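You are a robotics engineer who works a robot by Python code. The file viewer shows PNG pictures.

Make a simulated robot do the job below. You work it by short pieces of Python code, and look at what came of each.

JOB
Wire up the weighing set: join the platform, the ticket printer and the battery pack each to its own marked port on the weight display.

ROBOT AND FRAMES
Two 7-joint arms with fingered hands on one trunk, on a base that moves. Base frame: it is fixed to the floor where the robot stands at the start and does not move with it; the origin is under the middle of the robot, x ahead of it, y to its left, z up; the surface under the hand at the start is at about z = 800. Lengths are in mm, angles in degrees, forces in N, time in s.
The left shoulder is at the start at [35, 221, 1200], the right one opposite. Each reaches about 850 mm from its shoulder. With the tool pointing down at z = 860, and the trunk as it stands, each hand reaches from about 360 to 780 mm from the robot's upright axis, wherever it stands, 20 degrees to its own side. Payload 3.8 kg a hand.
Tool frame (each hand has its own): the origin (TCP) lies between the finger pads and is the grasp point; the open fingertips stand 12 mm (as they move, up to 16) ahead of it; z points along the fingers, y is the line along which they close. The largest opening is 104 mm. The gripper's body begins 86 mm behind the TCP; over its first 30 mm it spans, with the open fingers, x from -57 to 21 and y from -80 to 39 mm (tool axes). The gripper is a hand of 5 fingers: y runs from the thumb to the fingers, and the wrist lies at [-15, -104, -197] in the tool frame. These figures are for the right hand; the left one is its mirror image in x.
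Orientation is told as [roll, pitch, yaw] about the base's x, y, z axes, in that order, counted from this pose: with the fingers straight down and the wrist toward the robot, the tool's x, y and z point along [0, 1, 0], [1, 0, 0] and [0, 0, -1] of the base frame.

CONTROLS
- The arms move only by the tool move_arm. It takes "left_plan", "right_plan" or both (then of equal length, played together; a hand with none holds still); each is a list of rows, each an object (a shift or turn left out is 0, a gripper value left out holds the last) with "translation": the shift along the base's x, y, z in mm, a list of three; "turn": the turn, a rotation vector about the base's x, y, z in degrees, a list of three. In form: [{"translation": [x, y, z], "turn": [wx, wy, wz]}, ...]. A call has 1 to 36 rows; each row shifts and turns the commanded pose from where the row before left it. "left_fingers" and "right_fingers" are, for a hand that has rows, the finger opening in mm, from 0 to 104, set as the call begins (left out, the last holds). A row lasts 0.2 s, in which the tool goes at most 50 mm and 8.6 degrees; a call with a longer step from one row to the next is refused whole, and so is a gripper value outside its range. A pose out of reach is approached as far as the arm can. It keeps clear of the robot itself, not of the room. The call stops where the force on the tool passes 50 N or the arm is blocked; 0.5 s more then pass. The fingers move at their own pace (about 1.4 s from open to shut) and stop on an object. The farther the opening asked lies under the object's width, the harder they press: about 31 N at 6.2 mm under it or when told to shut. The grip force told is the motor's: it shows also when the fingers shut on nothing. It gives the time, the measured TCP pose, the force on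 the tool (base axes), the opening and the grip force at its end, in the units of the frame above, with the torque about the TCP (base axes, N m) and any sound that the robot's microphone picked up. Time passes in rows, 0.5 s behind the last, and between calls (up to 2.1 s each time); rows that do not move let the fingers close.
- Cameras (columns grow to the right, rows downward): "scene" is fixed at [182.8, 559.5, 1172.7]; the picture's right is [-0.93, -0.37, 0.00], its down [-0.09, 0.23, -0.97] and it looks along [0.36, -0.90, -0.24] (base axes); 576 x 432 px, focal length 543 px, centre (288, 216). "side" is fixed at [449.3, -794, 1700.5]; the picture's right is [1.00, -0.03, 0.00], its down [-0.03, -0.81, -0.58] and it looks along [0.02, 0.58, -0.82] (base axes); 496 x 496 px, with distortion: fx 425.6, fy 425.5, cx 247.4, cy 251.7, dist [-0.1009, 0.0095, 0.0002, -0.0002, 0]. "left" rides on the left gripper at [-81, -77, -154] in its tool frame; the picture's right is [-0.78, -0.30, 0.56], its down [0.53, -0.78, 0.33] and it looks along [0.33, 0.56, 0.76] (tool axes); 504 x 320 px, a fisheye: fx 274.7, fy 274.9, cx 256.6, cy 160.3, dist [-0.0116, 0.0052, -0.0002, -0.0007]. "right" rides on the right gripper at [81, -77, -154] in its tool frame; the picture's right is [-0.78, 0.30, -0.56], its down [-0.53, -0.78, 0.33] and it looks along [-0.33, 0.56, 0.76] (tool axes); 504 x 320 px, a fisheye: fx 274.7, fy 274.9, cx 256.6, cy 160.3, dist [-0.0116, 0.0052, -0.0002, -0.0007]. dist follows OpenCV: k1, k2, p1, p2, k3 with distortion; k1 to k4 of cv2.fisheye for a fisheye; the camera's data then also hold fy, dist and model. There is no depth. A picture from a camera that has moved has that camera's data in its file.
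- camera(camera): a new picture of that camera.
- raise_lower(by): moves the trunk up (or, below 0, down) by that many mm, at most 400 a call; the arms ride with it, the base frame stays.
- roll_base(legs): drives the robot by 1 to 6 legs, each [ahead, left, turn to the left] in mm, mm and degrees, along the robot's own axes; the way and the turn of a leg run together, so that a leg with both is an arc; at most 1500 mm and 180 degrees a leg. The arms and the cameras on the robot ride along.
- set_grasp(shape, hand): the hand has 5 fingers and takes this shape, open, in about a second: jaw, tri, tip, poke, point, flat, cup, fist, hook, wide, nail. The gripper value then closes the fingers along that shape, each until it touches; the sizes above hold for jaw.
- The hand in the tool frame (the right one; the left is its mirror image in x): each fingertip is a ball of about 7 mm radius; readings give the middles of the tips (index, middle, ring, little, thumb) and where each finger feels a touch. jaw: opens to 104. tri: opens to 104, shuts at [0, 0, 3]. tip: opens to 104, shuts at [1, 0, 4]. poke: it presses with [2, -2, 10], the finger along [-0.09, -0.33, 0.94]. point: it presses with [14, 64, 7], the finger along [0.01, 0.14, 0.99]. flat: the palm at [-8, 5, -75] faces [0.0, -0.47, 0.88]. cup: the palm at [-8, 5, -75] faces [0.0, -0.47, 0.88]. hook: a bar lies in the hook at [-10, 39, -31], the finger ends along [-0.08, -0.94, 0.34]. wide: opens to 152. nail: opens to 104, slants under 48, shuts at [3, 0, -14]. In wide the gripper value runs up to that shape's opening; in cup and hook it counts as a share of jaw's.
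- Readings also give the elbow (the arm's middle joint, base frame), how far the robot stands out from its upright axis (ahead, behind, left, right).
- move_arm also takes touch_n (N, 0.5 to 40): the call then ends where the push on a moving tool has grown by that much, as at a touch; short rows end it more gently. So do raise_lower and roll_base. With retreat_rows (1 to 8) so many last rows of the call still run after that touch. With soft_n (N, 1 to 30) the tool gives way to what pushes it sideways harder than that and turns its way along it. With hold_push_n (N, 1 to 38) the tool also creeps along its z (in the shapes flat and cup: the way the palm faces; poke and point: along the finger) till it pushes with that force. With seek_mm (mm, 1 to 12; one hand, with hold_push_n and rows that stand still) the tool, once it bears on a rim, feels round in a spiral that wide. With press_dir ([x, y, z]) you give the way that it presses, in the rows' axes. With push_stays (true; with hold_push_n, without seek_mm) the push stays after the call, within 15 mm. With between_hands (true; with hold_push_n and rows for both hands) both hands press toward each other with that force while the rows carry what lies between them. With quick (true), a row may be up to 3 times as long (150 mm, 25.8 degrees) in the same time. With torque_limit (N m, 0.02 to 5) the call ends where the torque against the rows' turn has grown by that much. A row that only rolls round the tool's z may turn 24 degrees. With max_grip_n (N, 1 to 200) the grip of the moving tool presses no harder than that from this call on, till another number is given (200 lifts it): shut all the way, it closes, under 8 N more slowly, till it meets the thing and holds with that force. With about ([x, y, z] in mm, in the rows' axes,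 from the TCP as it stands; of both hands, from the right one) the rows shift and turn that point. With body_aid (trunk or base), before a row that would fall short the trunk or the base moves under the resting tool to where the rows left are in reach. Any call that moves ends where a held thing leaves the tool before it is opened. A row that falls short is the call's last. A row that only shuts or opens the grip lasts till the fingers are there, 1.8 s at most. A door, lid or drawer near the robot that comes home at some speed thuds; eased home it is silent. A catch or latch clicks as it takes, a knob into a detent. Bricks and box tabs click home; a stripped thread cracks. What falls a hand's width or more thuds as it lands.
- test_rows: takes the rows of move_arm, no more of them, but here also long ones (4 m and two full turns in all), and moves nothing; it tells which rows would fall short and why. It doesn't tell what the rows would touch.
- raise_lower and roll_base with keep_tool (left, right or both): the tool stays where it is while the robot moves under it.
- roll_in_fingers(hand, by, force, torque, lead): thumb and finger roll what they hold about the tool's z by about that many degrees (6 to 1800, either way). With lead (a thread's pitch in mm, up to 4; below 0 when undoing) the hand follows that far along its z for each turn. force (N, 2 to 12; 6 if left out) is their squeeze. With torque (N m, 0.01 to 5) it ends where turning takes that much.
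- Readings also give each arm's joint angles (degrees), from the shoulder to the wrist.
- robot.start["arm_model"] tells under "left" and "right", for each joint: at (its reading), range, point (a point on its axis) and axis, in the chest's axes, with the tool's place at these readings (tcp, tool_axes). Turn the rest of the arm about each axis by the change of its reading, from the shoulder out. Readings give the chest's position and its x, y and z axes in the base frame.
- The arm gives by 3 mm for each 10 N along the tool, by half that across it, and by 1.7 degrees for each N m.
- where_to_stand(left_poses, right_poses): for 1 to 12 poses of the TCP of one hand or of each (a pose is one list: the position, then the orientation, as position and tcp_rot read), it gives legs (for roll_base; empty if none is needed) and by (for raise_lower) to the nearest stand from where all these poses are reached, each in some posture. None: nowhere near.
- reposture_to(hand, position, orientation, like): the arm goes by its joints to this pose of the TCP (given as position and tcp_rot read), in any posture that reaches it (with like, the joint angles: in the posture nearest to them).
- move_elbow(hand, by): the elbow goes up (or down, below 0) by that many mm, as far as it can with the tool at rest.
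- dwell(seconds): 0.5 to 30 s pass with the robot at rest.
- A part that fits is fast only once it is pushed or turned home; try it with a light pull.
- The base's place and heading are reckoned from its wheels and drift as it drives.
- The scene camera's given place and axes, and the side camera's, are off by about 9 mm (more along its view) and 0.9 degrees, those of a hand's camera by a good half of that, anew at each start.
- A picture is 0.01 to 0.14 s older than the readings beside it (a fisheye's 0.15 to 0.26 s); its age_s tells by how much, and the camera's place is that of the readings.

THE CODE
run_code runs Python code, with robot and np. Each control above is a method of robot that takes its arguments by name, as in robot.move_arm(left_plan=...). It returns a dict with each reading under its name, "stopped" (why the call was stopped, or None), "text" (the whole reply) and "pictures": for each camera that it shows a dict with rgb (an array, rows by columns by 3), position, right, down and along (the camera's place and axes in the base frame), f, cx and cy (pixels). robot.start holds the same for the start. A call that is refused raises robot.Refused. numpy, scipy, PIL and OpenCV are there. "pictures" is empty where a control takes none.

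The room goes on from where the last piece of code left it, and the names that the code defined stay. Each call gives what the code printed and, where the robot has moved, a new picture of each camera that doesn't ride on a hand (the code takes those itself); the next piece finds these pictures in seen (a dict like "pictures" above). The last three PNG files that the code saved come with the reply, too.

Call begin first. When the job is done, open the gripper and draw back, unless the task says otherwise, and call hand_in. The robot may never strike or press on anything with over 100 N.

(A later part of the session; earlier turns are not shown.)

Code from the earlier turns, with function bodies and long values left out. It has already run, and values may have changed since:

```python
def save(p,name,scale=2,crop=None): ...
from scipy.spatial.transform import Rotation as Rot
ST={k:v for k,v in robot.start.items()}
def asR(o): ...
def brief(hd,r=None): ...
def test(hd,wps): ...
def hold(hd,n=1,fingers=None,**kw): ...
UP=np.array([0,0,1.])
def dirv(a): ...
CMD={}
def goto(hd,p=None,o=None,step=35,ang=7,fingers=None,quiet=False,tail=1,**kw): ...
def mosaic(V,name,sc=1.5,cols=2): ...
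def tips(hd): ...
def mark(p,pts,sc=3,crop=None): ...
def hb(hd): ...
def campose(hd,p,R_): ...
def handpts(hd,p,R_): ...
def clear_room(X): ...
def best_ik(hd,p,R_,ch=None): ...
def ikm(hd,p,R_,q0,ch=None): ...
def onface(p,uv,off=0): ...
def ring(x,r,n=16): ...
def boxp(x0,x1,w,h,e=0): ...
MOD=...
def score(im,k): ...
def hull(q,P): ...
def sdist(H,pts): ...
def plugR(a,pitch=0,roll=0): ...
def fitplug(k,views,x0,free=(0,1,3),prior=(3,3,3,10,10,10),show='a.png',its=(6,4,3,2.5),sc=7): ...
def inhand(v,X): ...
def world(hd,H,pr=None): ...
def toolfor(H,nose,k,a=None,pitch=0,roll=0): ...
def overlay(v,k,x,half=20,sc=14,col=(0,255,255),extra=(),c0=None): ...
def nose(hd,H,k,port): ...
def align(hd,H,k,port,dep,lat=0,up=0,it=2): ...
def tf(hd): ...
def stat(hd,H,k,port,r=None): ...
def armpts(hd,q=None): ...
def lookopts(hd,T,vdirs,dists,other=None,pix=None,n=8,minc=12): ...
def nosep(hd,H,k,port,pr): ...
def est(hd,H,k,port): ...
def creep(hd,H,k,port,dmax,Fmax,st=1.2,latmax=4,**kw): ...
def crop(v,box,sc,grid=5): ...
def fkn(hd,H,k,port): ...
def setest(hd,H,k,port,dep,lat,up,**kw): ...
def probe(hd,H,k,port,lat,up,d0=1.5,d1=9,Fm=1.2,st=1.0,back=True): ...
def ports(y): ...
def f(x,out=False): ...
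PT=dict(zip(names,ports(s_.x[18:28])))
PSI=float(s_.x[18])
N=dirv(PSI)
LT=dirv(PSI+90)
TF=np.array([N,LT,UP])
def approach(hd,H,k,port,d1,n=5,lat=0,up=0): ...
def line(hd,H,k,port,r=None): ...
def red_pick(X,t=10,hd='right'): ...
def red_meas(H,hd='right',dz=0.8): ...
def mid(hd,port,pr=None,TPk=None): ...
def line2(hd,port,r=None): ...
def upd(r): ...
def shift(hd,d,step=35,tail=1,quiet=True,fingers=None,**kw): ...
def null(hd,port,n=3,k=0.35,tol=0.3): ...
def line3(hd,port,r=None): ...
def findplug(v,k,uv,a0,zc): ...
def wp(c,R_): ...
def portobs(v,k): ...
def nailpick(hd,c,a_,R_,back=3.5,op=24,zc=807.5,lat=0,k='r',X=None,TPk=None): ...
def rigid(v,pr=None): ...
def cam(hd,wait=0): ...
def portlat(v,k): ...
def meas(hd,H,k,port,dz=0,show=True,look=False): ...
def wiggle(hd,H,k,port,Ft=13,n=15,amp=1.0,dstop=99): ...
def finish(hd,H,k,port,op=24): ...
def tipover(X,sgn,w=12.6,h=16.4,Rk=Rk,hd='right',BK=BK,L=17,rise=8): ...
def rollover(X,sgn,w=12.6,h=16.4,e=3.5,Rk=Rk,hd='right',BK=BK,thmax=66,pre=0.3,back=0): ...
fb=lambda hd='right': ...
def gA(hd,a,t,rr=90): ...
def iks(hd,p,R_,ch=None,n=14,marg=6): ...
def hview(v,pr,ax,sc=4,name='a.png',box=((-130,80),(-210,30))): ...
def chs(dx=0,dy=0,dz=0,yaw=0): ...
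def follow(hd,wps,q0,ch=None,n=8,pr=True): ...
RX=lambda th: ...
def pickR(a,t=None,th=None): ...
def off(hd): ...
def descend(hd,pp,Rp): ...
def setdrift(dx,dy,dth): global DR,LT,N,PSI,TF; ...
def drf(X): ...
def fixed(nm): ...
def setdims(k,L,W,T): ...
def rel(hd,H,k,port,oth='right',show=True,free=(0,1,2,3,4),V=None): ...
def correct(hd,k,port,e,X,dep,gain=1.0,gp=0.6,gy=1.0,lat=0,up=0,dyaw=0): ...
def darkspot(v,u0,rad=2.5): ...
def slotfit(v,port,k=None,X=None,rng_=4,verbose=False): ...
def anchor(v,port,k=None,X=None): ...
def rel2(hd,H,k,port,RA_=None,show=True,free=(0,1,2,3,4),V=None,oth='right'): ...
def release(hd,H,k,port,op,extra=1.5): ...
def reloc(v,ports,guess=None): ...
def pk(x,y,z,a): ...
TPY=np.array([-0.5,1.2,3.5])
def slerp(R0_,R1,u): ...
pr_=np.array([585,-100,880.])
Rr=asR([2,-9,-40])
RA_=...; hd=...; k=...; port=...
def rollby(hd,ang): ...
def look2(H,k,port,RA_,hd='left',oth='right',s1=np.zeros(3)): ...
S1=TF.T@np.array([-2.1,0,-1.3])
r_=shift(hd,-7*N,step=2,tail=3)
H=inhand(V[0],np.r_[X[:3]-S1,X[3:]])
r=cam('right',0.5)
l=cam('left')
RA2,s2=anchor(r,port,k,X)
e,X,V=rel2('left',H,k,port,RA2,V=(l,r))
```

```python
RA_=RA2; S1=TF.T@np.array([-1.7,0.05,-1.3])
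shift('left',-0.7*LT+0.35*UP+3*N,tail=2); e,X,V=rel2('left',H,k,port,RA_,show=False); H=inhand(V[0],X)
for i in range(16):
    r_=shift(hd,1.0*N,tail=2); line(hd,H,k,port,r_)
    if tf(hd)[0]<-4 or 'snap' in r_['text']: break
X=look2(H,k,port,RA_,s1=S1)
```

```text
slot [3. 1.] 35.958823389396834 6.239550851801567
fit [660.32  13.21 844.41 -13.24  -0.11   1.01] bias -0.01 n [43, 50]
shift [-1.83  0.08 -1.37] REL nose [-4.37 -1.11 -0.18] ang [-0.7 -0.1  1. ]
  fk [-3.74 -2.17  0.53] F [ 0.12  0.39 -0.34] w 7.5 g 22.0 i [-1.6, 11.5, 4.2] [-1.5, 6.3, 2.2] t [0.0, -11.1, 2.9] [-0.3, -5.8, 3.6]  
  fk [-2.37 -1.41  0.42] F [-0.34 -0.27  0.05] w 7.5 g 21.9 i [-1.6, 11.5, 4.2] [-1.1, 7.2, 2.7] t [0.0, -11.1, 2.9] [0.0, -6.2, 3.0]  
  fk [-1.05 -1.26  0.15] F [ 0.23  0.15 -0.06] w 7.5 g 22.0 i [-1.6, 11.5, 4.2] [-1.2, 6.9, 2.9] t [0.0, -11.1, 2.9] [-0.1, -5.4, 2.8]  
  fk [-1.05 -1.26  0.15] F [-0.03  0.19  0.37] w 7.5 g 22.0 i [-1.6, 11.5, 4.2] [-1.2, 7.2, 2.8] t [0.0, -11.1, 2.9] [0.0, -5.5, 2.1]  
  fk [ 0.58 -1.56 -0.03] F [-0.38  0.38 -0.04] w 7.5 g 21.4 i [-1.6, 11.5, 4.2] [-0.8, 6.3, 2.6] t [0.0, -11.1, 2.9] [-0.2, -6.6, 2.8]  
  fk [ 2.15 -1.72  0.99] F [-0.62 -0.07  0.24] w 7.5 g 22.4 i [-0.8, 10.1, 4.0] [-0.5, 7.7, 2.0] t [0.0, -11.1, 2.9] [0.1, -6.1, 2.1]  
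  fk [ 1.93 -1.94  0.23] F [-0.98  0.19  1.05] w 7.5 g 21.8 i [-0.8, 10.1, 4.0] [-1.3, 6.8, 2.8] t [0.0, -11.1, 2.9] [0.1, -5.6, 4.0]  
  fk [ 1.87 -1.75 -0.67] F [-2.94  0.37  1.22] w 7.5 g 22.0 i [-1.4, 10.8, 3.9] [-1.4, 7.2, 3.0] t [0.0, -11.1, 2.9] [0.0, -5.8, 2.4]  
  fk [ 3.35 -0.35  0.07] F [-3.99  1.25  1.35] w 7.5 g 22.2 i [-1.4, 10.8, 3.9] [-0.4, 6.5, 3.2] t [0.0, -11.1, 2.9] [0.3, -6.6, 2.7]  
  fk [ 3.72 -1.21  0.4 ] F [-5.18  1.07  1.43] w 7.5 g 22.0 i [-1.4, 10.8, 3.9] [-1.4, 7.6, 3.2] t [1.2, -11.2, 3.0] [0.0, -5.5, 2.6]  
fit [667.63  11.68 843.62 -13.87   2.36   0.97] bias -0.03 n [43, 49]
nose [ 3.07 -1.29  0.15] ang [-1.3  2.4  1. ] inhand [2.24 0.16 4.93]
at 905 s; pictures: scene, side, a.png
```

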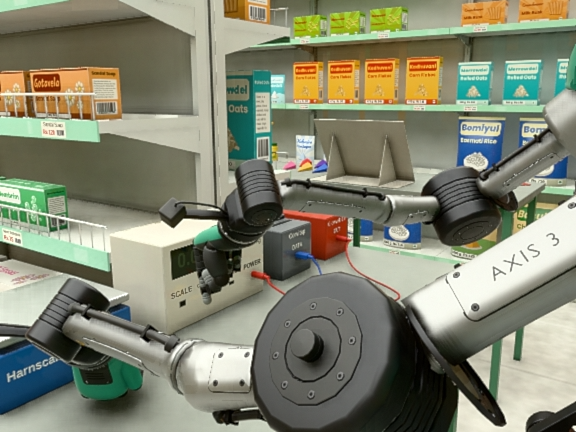

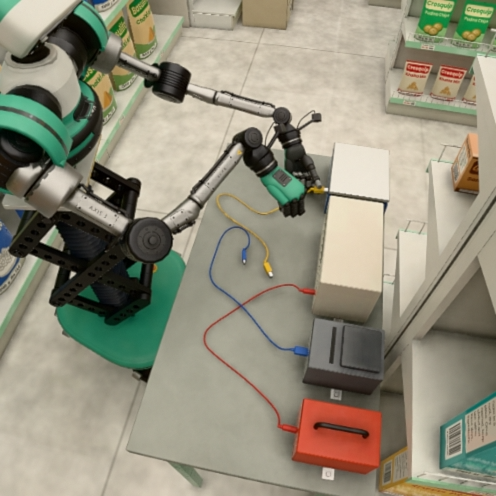

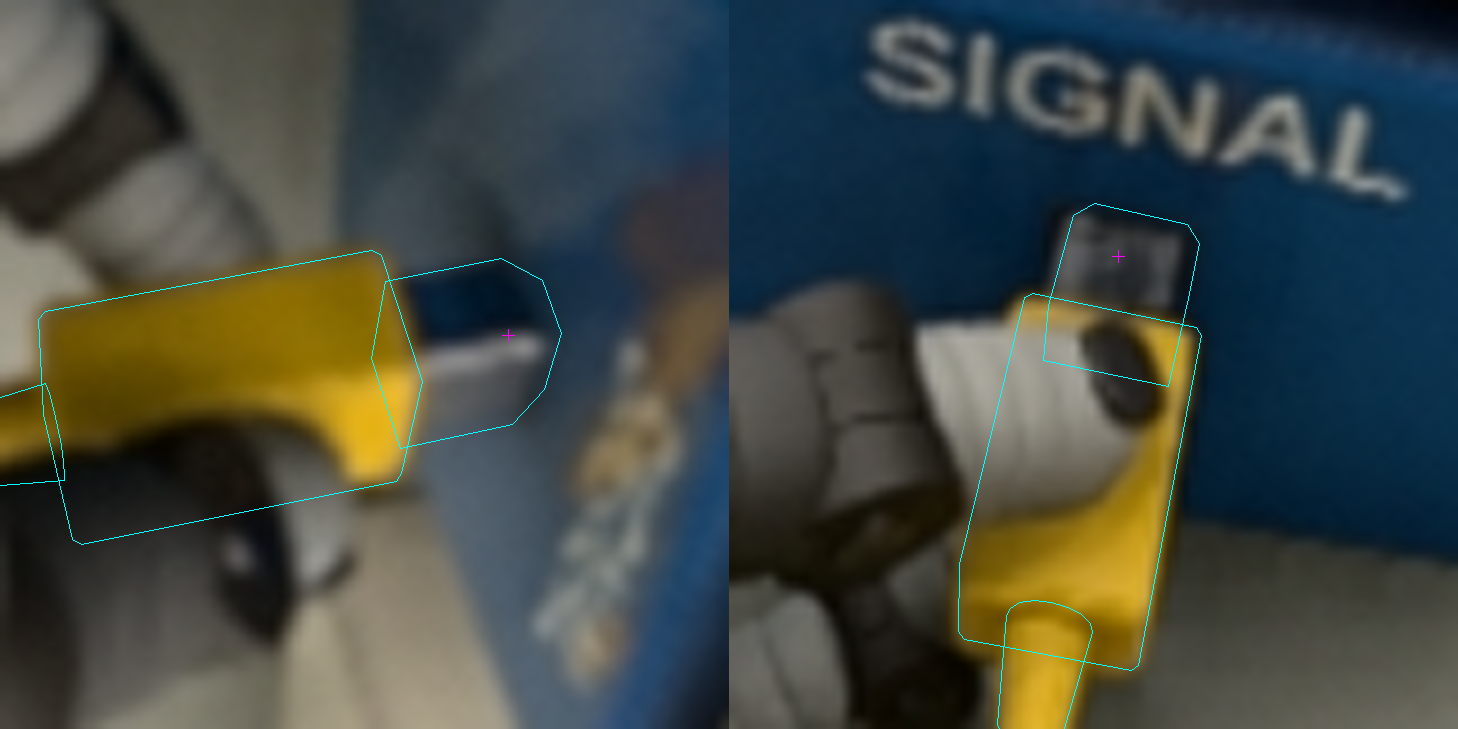

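```python
r_=shift(hd,0.9*UP+1.0*N,tail=2,max_grip_n=23); line(hd,H,k,port,r_)
sn=wiggle(hd,H,k,port,Ft=15,n=14,amp=0.8); print(sn)
X=look2(H,k,port,RA_,s1=S1)
```

```text
fk [ 4.35 -0.28  0.53] F [-5.5   0.36  0.62] w 7.0 g 23.1 i [-1.4, 10.8, 3.9] [-0.8, 7.1, 4.0] t [1.0, -11.0, 2.9] [-1.0, -6.2, 2.7]  
  fk [ 5.85 -1.16  0.67] F [-5.2   0.64 -0.03] w 7.0 g 23.4 i [-1.4, 10.8, 3.9] [-1.0, 7.0, 4.2] t [1.0, -11.0, 2.9] [0.2, -5.6, 2.9]  
  fk [ 6.72 -0.98  1.28] F [-5.87  0.63 -0.58] w 7.0 g 23.0 i [-1.4, 10.8, 3.9] [-1.5, 6.8, 4.4] t [1.0, -11.0, 2.9] [0.1, -6.0, 3.3]  
  fk [ 7.38  0.56 -0.04] F [-7.9   1.22  0.08] w 7.0 g 22.5 i [-1.4, 10.8, 3.9] [-0.2, 7.1, 4.3] t [1.0, -11.0, 2.9] [0.2, -5.5, 3.0]  
  fk [ 8.02  0.1  -0.32] F [-9.79  0.84  1.66] w 7.0 g 22.5 i [-1.4, 10.8, 3.9] [-1.0, 7.3, 3.5] t [1.0, -11.0, 2.9] [-0.1, -5.7, 3.1]  
  fk [ 9.43  0.81 -0.83] F [-11.91   0.81   1.59] w 7.1 g 22.7 i [-1.4, 10.8, 3.9] [-0.9, 7.0, 2.8] t [0.7, -11.0, 2.8] [0.0, -6.0, 2.9]  
  fk [10.01  0.24  0.05] F [-12.61   1.46   0.87] w 7.1 g 22.7 i [-1.4, 10.8, 3.9] [0.1, 6.6, 2.7] t [-0.8, -11.2, 3.8] [0.2, -5.6, 3.1]  
  fk [ 9.74  0.95 -1.47] F [-15.29   2.51   2.67] w 7.1 g 22.7 i [-0.8, 10.0, 4.4] [-1.6, 7.6, 2.8] t [-0.8, -11.2, 3.8] [-0.1, -5.9, 2.9]  
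  fk [ 9.31  1.21 -2.63] F [-14.97   2.76   3.42] w 7.2 g 22.5 i [-0.8, 10.0, 4.4] [-0.5, 7.3, 3.0] t [-0.8, -11.2, 3.8] [0.4, -6.2, 2.9]  
  fk [ 9.83  1.35 -1.9 ] F [-16.29   1.85   2.56] w 7.2 g 22.9 i [-0.8, 10.0, 4.4] [-0.5, 7.1, 3.5] t [-0.8, -11.2, 3.8] [0.4, -5.9, 2.6]  
  fk [10.46  0.09 -0.1 ] F [-15.28   2.02   1.19] w 7.2 g 22.7 i [-0.8, 10.0, 4.4] [-1.2, 6.8, 2.7] t [-0.8, -11.2, 3.8] [-0.1, -5.9, 3.3]  
  fk [ 9.71 -0.39 -1.2 ] F [-14.24   2.83   2.16] w 7.2 g 22.8 i [-0.8, 10.0, 4.4] [-0.4, 7.6, 2.7] t [-0.8, -11.2, 3.8] [0.1, -6.5, 2.2]  
  fk [11.29 -0.28 -1.75] F [-12.19   2.41   2.94] w 7.2 g 23.1 i [-0.8, 10.0, 4.4] [-1.2, 6.6, 2.4] t [-1.8, -11.0, 3.0] [-1.0, -5.7, 2.6]  
   >> heard: snap
  fk [12.99 -0.62 -0.2 ] F [-11.5    0.63   1.64] w 7.2 g 23.3 i [-0.8, 10.0, 4.4] [-0.4, 6.7, 2.7] t [0.0, -11.6, 2.3] [-1.4, -6.9, 3.0]  ['heard: snap']
  fk [13.1  -1.13 -0.26] F [-11.8    0.4    2.14] w 7.2 g 23.0 i [-0.8, 10.0, 4.4] [-1.6, 6.9, 3.6] t [0.0, -11.6, 2.3] [-1.0, -5.6, 2.6]  
True
fit [676.87  10.65 844.39 -14.45   0.85   1.03] bias 0.05 n [42, 51]
nose [12.33 -0.55  0.24] ang [-1.9  0.9  1. ] inhand [ 2.02 -0.28  4.58]
at 916 s; pictures: scene, side, a.png
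```

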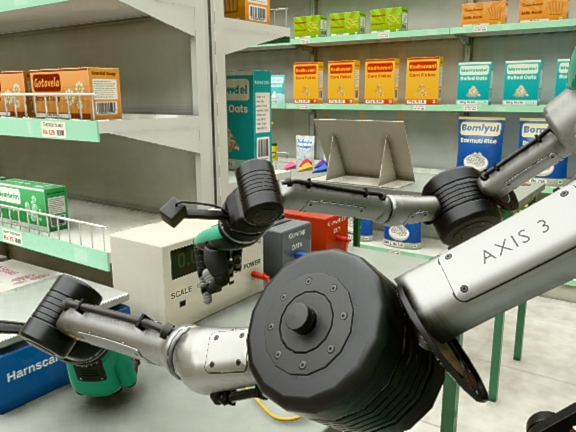

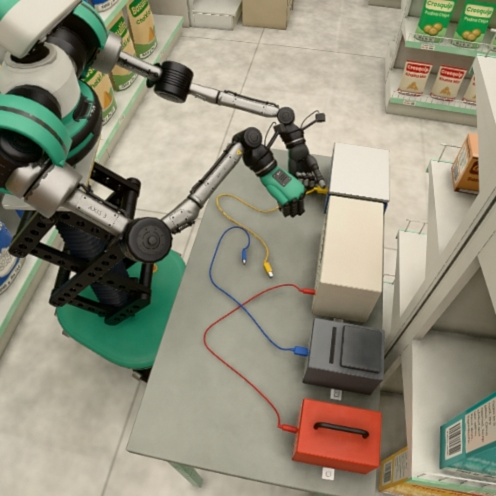

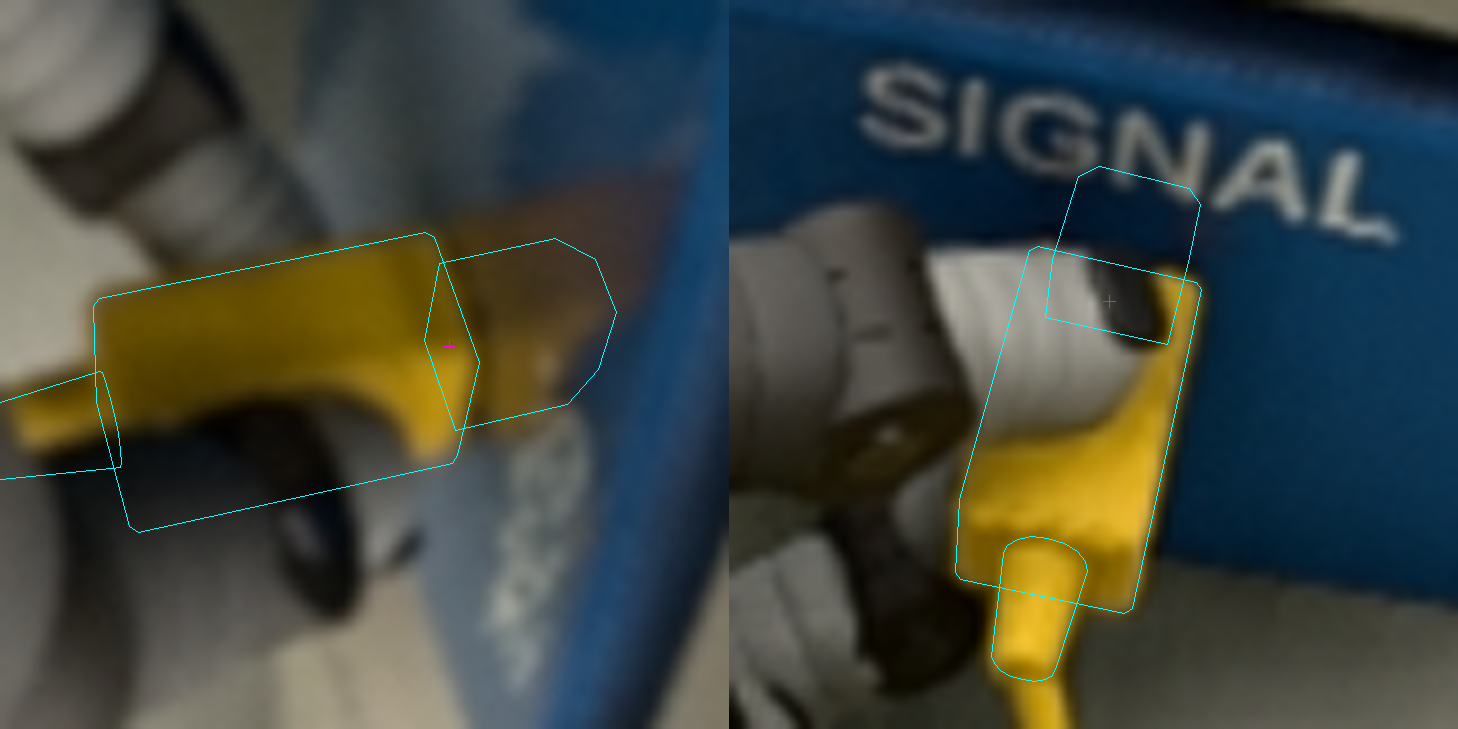

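```python
release(hd,H,k,port,22,extra=1.2)
r=cam('right',0.5); l=cam('left'); mosaic([overlay(v,None,PT[port]-15*N,45,8) for v in(l,r)],'a.png',1)
```

```text
fk [13.23 -1.05 -0.95] F [-13.73   0.92   1.92] w 7.2 g 23.7 i [-0.8, 10.0, 4.4] [-1.6, 6.3, 2.9] t [0.0, -11.6, 2.3] [-0.1, -5.8, 3.5]  
  fk [12.85 -1.78 -0.97] F [-9.07  0.64  0.81] w 7.2 g 22.7 i [-0.8, 10.0, 4.4] [-0.9, 7.1, 2.6] t [-0.8, -10.7, 2.8] [-0.7, -5.8, 2.8]  
  fk [12.44  0.57 -0.74] F [-4.7   0.58  0.18] w 7.3 g 22.9 i [-0.8, 10.0, 4.4] [-1.4, 7.1, 3.0] t [-2.1, -10.3, 2.2] [-2.0, -5.6, 2.8]  
  fk [11.48 -1.61  1.29] F [-1.47 -0.04 -0.92] w 7.3 g 23.3 i [-0.8, 10.0, 4.4] [-0.9, 6.8, 2.5] t [-2.1, -10.3, 2.2] [-0.9, -6.0, 2.8]  
  fk [11.55 -0.85  1.77] F [-0.39 -0.18 -0.52] w 24.8 g 0.1 i [0.0, 19.1, 3.8] None t [0.2, -19.0, 3.3] None  
None [-0.17 -0.14 -0.8 ]
at 924 s; pictures: scene, side, a.png
```

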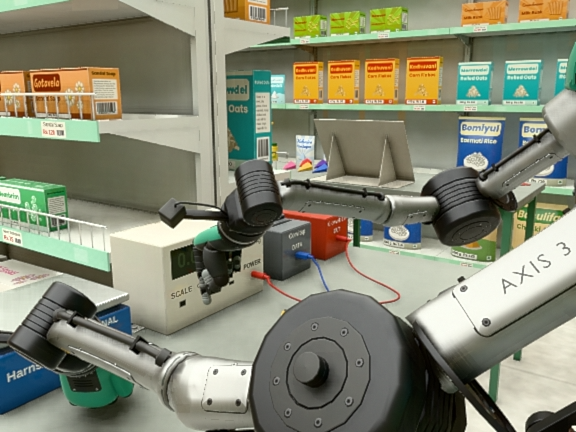

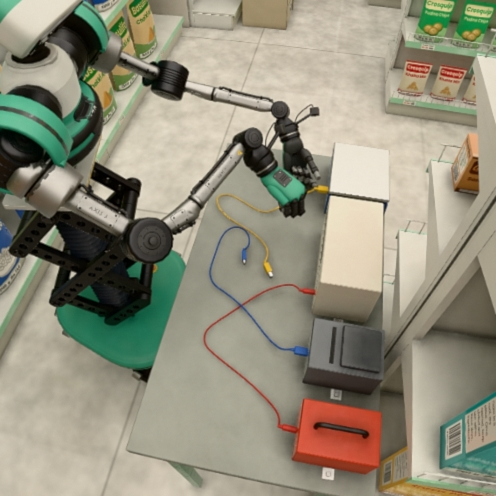

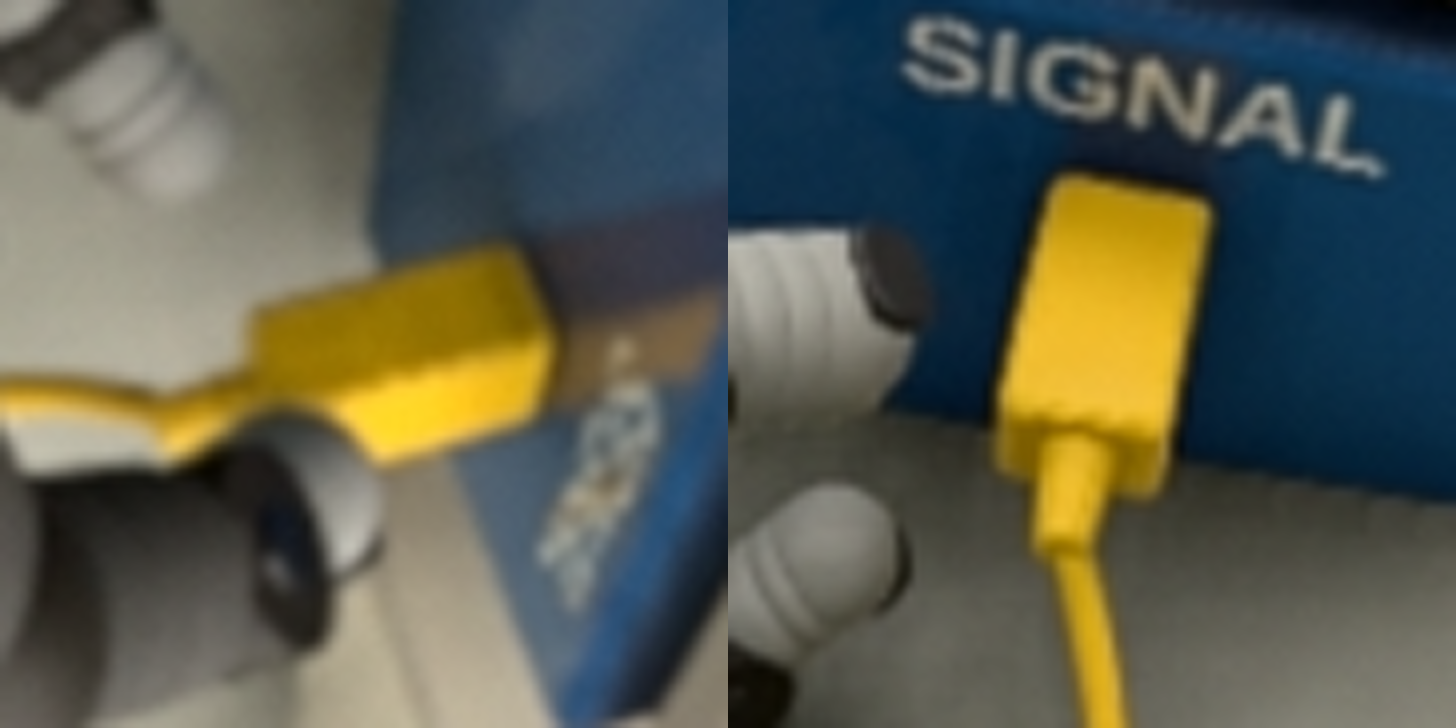

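```python
goto('right',pr_+[-40,-50,80],Rr,step=18,quiet=True); goto('right',[400,-420,1060],[0,0,-30],step=30,quiet=True)
shift('left',8*LT-12*N+12*UP,step=5,touch_n=3); shift('left',-35*N+90*UP,step=15,touch_n=4)
goto('left',[520,-40,960],pickR(-85,20),step=18,ang=6,fingers=26)
r_=upd(robot.roll_base(legs=[[-15,-150,0]])); CMD['left']=None; CMD['right']=None; print(ST['robot x, y, heading'],r_['stopped'])
goto('left',[480,-170,890],pickR(-85,15),step=15,tail=2)
l=cam('left',0.5); save(l,'l.png',2); E=reloc(l,['scale','comp','printer'],(0,-3,0))
```

```text
left t 939.3 stop None p [521.5, -40.5, 961.7] rot [-20.4, -5.3, 7.4] F [-0.9, -0.6, 0.0] T [0.01, -0.02, 0.0] w 27.0 g 0.1 q [69.9, 28.0, -75.2, 108.5, 28.8, -76.0, 91.4] el [285.8, 337.0, 1088.1]
[-14.8, -141.6, 0.3] None
left t 943.2 stop None p [480.1, -169.4, 890.3] rot [-15.1, -5.9, 6.7] F [-0.2, -0.5, -0.5] T [0.0, 0.01, -0.01] w 27.0 g 0.0 q [64.7, 29.8, -81.7, 109.9, 20.4, -75.6, 93.6] el [255.1, 196.8, 1066.3]
scale [ 0.5 -0.8] [ 1.33 -0.5  -0.04]
comp [ 0.2 -0.7] [ 1.12 -0.27 -0.04]
printer [-0.1 -0.5] [ 1.04 -0.01 -0.04]
at 944 s; pictures: scene, side, l.png
```

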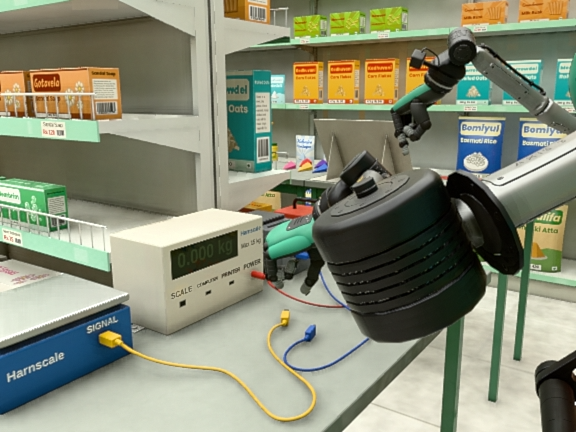

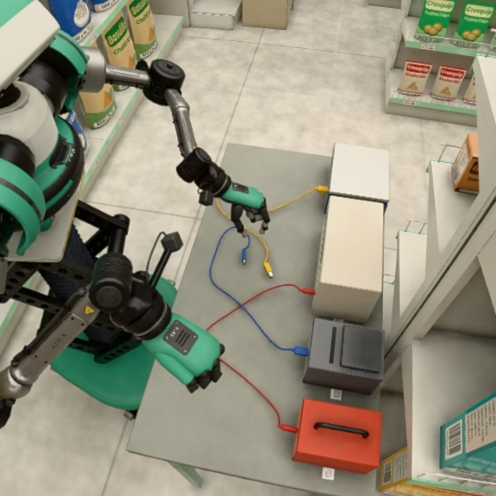

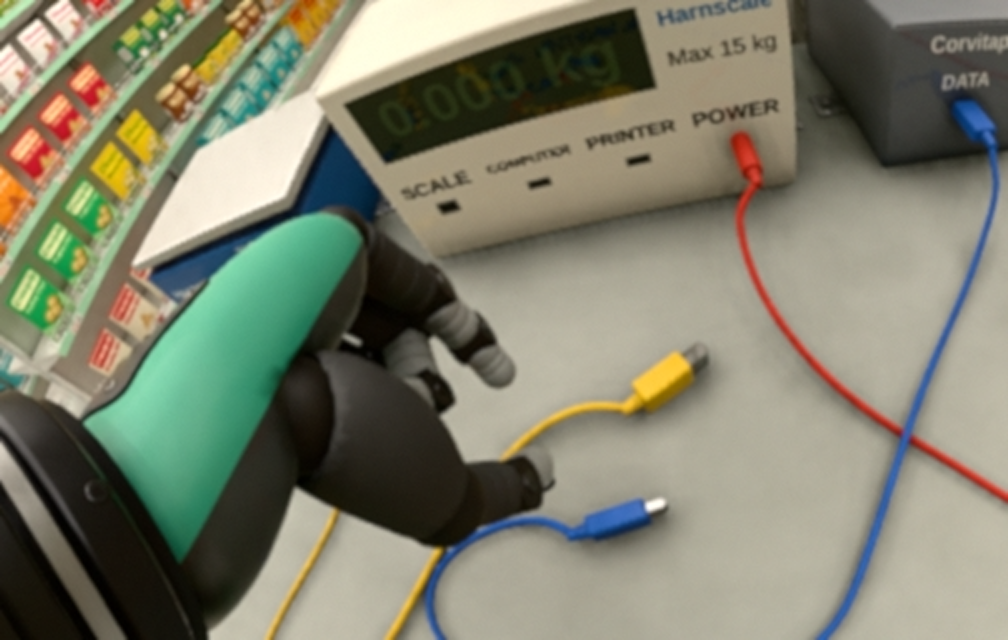

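```python
setdrift(0.7,-3.4,0); s=fixed('scene')
x0=findplug(l,'y',(331,191),-68,807.7); x0[5]=90
Y2=fitplug('y',[l,s],x0,free=(0,1,3),show='a.png')
x0=findplug(l,'b',(308,260),-88,807.8); x0[5]=90; B1=fitplug('b',[l,s],x0,free=(0,1,3),show=None)
Rp=pickR(Y2[3]); pp=Y2[:3]-Rp@TPY+[0,0,2.0]-1.0*dirv(Y2[3])
Hn=(Rp.T@(Y2[:3]-pp),Rp.T@plugR(*Y2[3:])); pS,RS=toolfor(Hn,PT['scale'],'y')
W=[(pp+[0,0,70],Rp),(pp,Rp),(pp+[0,10,90],Rp),(pS-75*N+70*UP,RS),(pS+12*N,RS)]
q_=follow('left',W,ST['left_joint angles']); rr=test('left',W)
if 'every row' in rr['text']:
    goto('left',pp+[0,0,70],Rp,step=15,ang=5,fingers=26,quiet=True); goto('left',pp+[0,0,30],Rp,step=10,tail=2,touch_n=3)
    l=cam('left',0.5); save(l,'l.png',2); print(tips('left')[[0,4]])
```

```text
fit [ 515.44 -226.05  807.7   -72.64    0.     90.  ] bias -0.31 n [62, 57]
fit [ 456.59 -186.41  807.8   -90.04    0.     90.  ] bias 0.03 n [60, 55]
   err 0.0 [ 55.  24. -77. 102.   4. -65. 117.] [ 239.  167. 1025.]
   err 0.0 [ 50.  22. -81.  93.  -3. -57. 122.] [ 225.  157. 1003.]
   err 0.0 [ 56.  26. -76. 105.   7. -67. 115.] [ 241.  178. 1033.]
   err 0.0 [ 39.  32. -39.  93.  70. -61. 146.] [184. 214. 998.]
   err 0.0 [ 50.  15. -41.  55.  74. -55. 124.] [ 239.  132. 1011.]
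every row is in reach
left fingertips at the last pose, as now bent (base frame): [[642.0, -136.0, 825.0], [614.0, -96.0, 853.0], [595.0, -95.0, 858.0], [582.0, -95.0, 860.0], [644.0, -139.0, 866.0]]
left t 947.5 stop None p [513.2, -223.6, 841.0] rot [-38.1, -4.7, 21.0] F [-0.2, 0.7, 1.3] T [0.01, -0.02, -0.03] w 27.0 g 0.1 q [51.6, 22.6, -78.6, 96.8, -0.3, -60.4, 118.6] el [230.8, 161.9, 1008.6]
[[ 533.03 -218.64  839.87]
 [ 494.54 -233.32  836.93]]
at 948 s; pictures: scene, side, a.png, l.png
```

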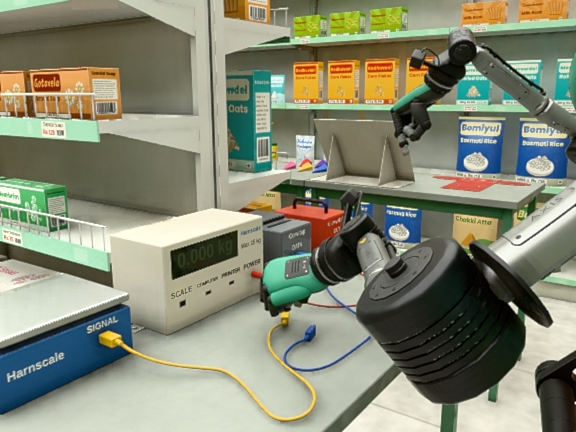

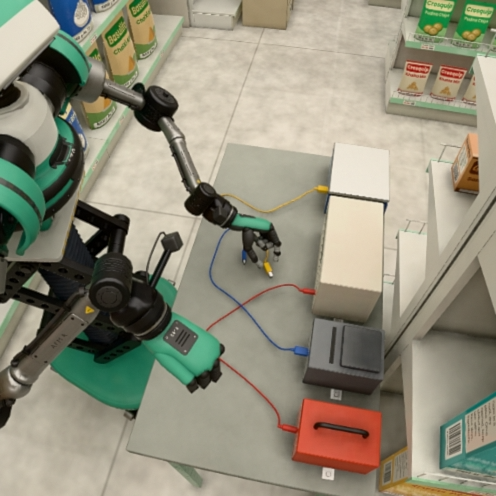

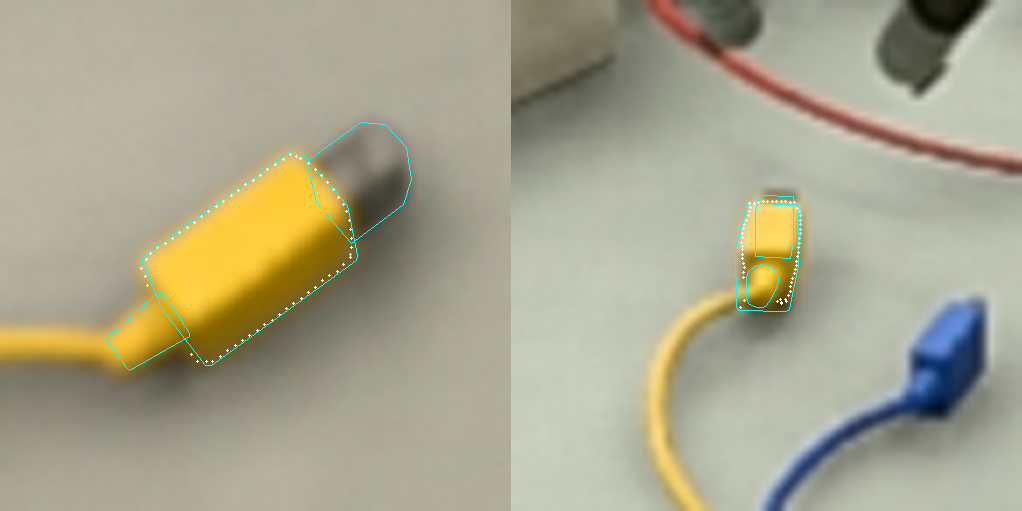

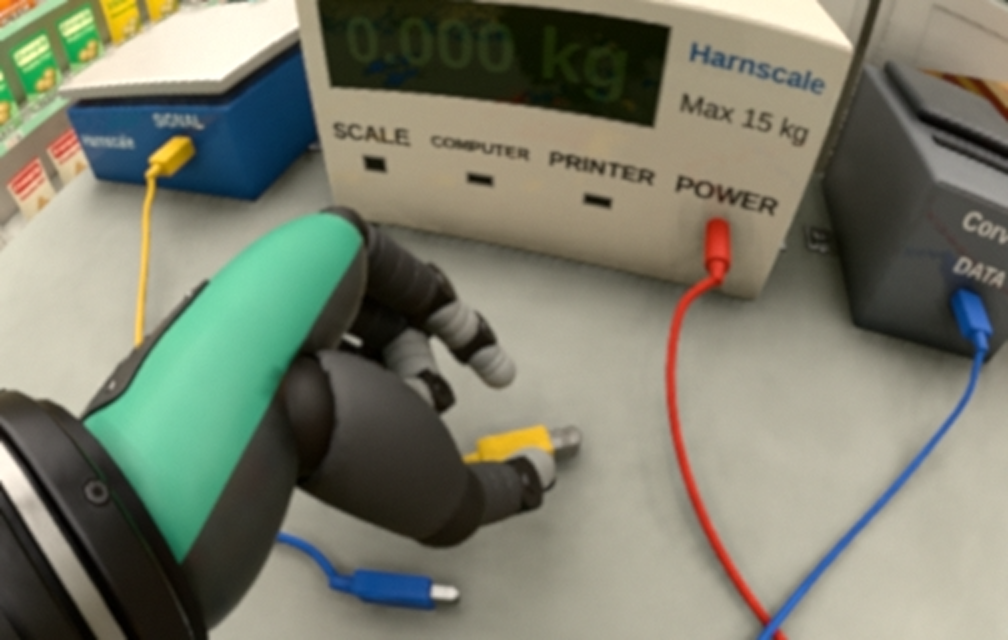

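```python
hold('left',1,22)
if descend('left',pp,Rp):
    shift('left',0.6*UP,tail=1); r_=hold('left',6,0,max_grip_n=12); brief('left'); hb('left')
    l0=cam('left'); r_=shift('left',25*UP,step=5,tail=2); hb('left'); l=cam('left',0.5)
    X0=fitplug('y',[l0],Y2,free=(0,1,3),show=None); H=inhand(l0,X0); print(H[0])
    Xw=world('left',H,(l['tcp'],l['R'])); mosaic([overlay(l0,'y',X0,35,8),overlay(l,'y',Xw,35,8)],'a.png',1)
```

```text
off [ 0.61 -0.65 -0.72] [0.43 0.81 0.4 ]
3.0 [-0.2   0.13 -0.14] [814.49 811.58] None
2.0 [-0.26 -0.11  0.05] [813.87 810.96] None
1.0 [-0.07 -0.09 -0.1 ] [812.97 810.08] None
0.0 [-0.19  0.85  2.4 ] [812.31 810.83] [None, None, None, None, [5.1, -20.0, 11.0]]
left t 959.5 stop None p [512.5, -221.9, 813.0] rot [-38.1, -4.8, 20.9] F [0.2, 0.0, 0.9] T [0.01, 0.0, 0.01] w 10.6 g 5.2 q [50.0, 21.7, -80.1, 93.1, -3.3, -57.4, 121.0] el [222.0, 159.9, 1003.5]
   tips [-1.2, 10.8, 3.8] [-0.9, -13.4, 3.0] touch [[-1.2, 6.2, 2.5], None, None, None, [0.2, -7.6, 4.3]]
   tips [-1.2, 10.8, 3.8] [-0.9, -13.4, 3.0] touch [[-1.4, 6.8, 2.6], None, None, None, [-1.5, -6.9, 3.3]]
fit [ 514.42 -226.99  807.7   -71.31    0.     90.  ] bias -0.02 n [43]
[-0.12 -0.46  8.05]
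at 962 s; pictures: scene, side, a.png
```

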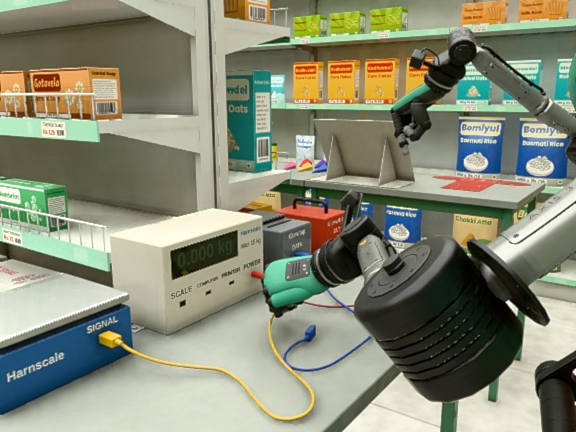

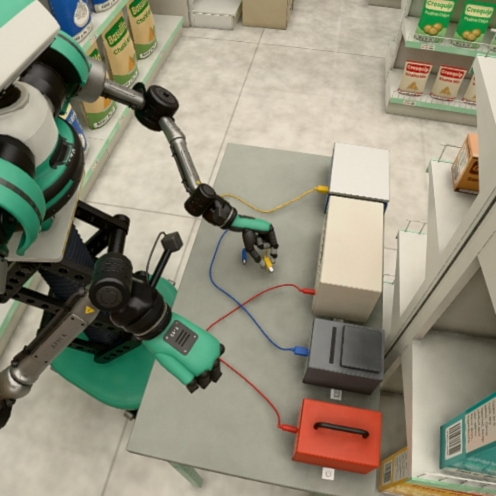

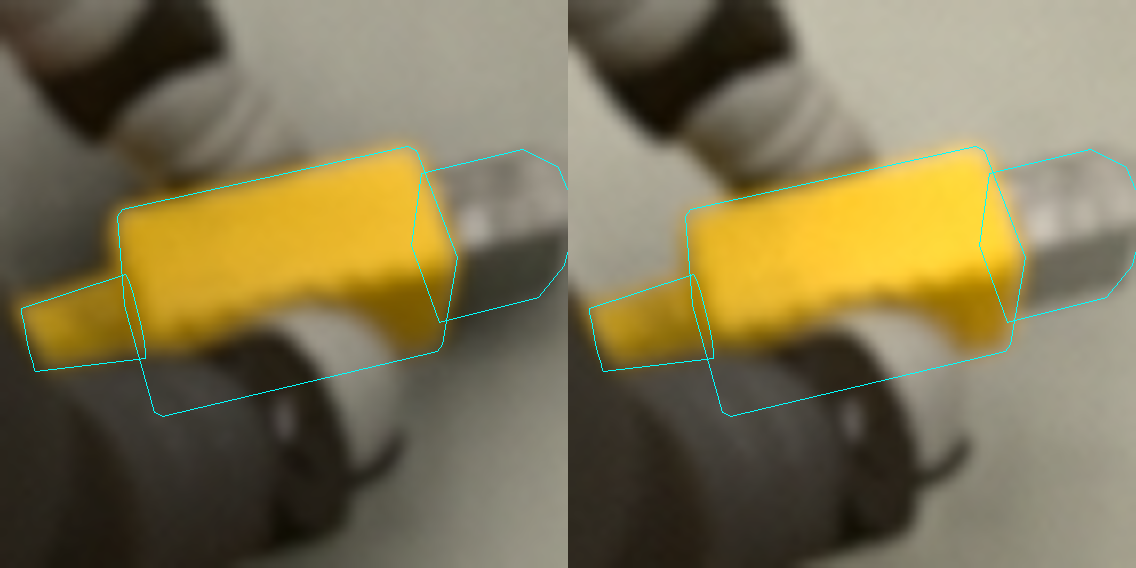

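```python
port='scale'; k='y'; hd='left'; pS,RS=toolfor(H,PT[port],k)
goto('left',pp+[0,0,90],Rp,step=14,quiet=True,max_grip_n=16)
goto('left',pS-85*N+70*UP-15*LT,RS,step=10,ang=4,quiet=True); goto('left',pS-35*N+20*UP,RS,step=10,tail=2); hb('left')
l=cam('left',0.5); save(l,'l.png',2); d=fixed('side'); save(d,'d.png',4,(170,120,400,350))
pr_=PT[port]+TF.T@np.array([-82,-128,40]); Rr=asR([2,-9,-42]); print(pr_,clear_room(handpts('right',pr_,Rr)))
rr=test('right',[(np.array([480,-420,1000.]),Rr),(pr_+[-30,-30,60],Rr),(pr_,Rr)])
```

```text
left t 971.5 stop None p [596.4, -121.0, 866.0] rot [-12.6, 84.7, 103.1] F [-0.5, 0.6, 0.2] T [0.04, -0.01, 0.0] w 10.2 g 7.0 q [41.1, 23.9, -39.5, 76.3, 70.3, -55.8, 134.0] el [200.7, 179.9, 988.4]
   tips [-1.2, 10.8, 3.8] [-0.3, -11.6, 3.1] touch [[-0.9, 6.9, 2.9], None, None, None, [-1.4, -6.6, 3.3]]
[ 550.21 -248.65  884.54] 47.58942719604463
every row is in reach
right fingertips at the last pose, as now bent (base frame): [[552.0, -249.0, 882.0], [536.0, -249.0, 930.0], [520.0, -259.0, 937.0], [510.0, -266.0, 943.0], [546.0, -239.0, 925.0]]
at 972 s; pictures: scene, side, l.png, d.png
```

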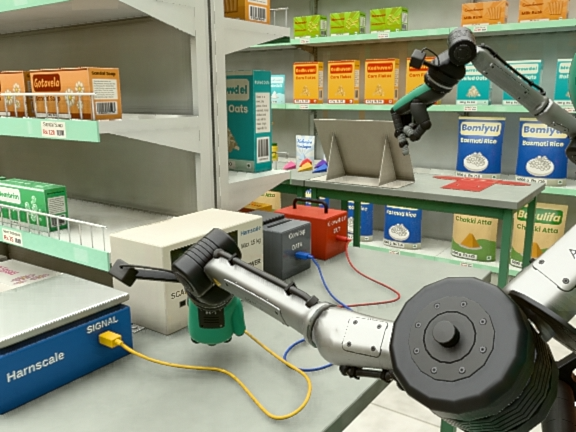

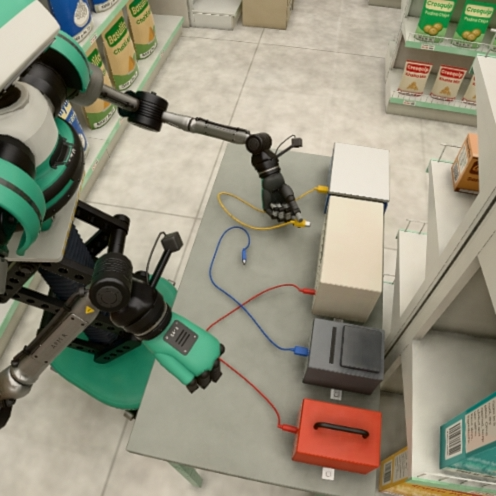

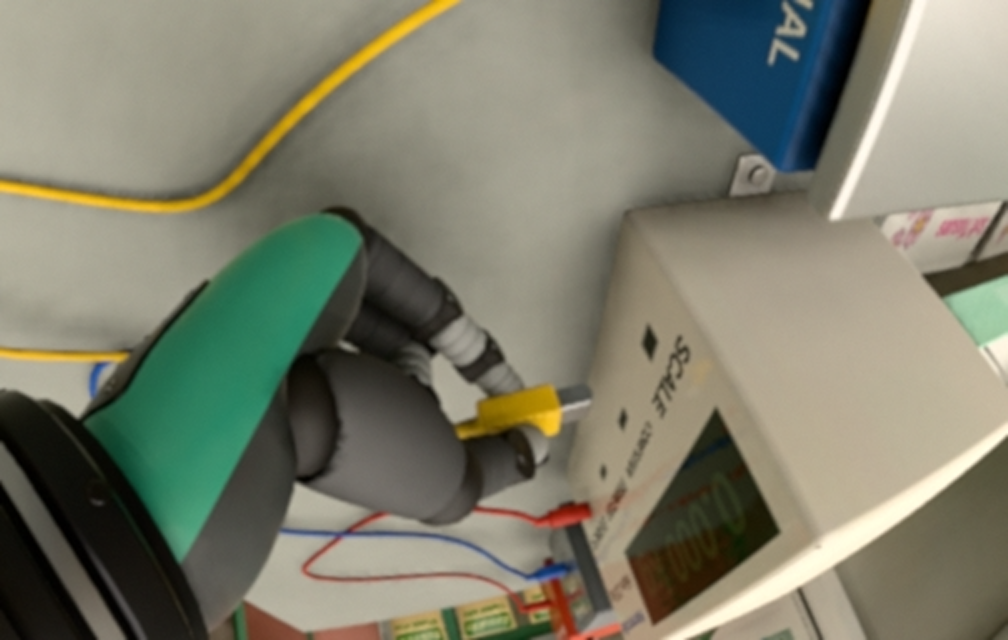

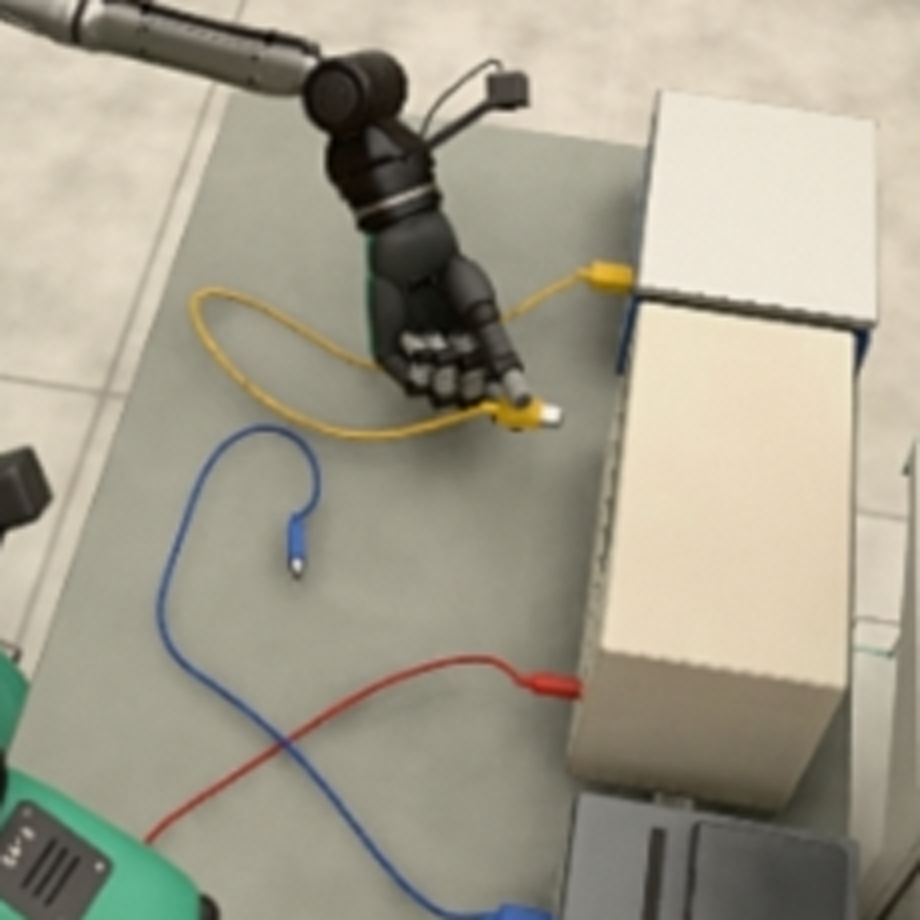

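```python
def campos(p,R_): return TF@(p+R_@np.array([81,-77,-154])-PT[port])
print(campos(pr_,Rr)); pr_=pr_+np.clip(-4-campos(pr_,Rr)[1],-20,20)*LT; print(pr_,campos(pr_,Rr))
goto('right',[480,-420,1000.],Rr,step=25,quiet=True); goto('right',pr_+[-30,-30,60],Rr,step=18,quiet=True); goto('right',pr_,Rr,step=10,tail=2,touch_n=4)
goto('left',pS-14*N+7*UP,RS,step=6,tail=1,touch_n=3,quiet=True,max_grip_n=22); r_=shift('left',4*N-7*UP,step=2,touch_n=2,tail=3); print(r_['stopped'],tf('left'),ST['left_grasp_force'])
r=cam('right',0.5); l=cam('left')
RA_,s2=anchor(r,port); print(TF@s2)
e,X,V=rel2('left',H,k,port,RA_,V=(l,r),free=(0,1,2,3,4,5),show=False)
e,X,V=rel2('left',H,k,port,RA_,V=(l,r))
```

```text
[-132.48  -12.77  182.76]
[ 552.12 -240.09  884.54] [-132.48   -4.    182.76]
right t 980.1 stop None p [549.4, -239.7, 885.7] rot [1.9, -9.1, -41.9] F [0.5, 0.2, -0.6] T [0.03, 0.0, 0.02] w 0.0 g 0.0 q [51.2, 16.6, -57.9, 90.4, -0.3, -103.3, 87.7] el [242.0, -425.5, 1011.8]
None [-0.18 -0.03 -0.2 ] 10.0
slot [ 0.25 -0.75] 98.21311107098747 4.776064100273362
[-0.5   0.11 -0.37]
slot [1.25 1.25] 87.74232294166903 4.934541038470611
fit [ 624.41 -130.56  845.15  -11.24    0.62    6.37] bias -0.06 n [44, 50]
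shift [-0.65  0.35 -1.09] REL nose [-9.31  4.02  0.9 ] ang [1.3 0.6 6.4]
slot [1.25 1.25] 87.74232294166903 4.934541038470611
fit [ 624.24 -131.19  845.24  -13.98   -0.88   -0.05] bias -0.01 n [43, 50]
shift [-0.65  0.35 -1.09] REL nose [-9.34  2.13  0.3 ] ang [-1.4 -0.9 -0.1]
at 984 s; pictures: scene, side, a.png
```

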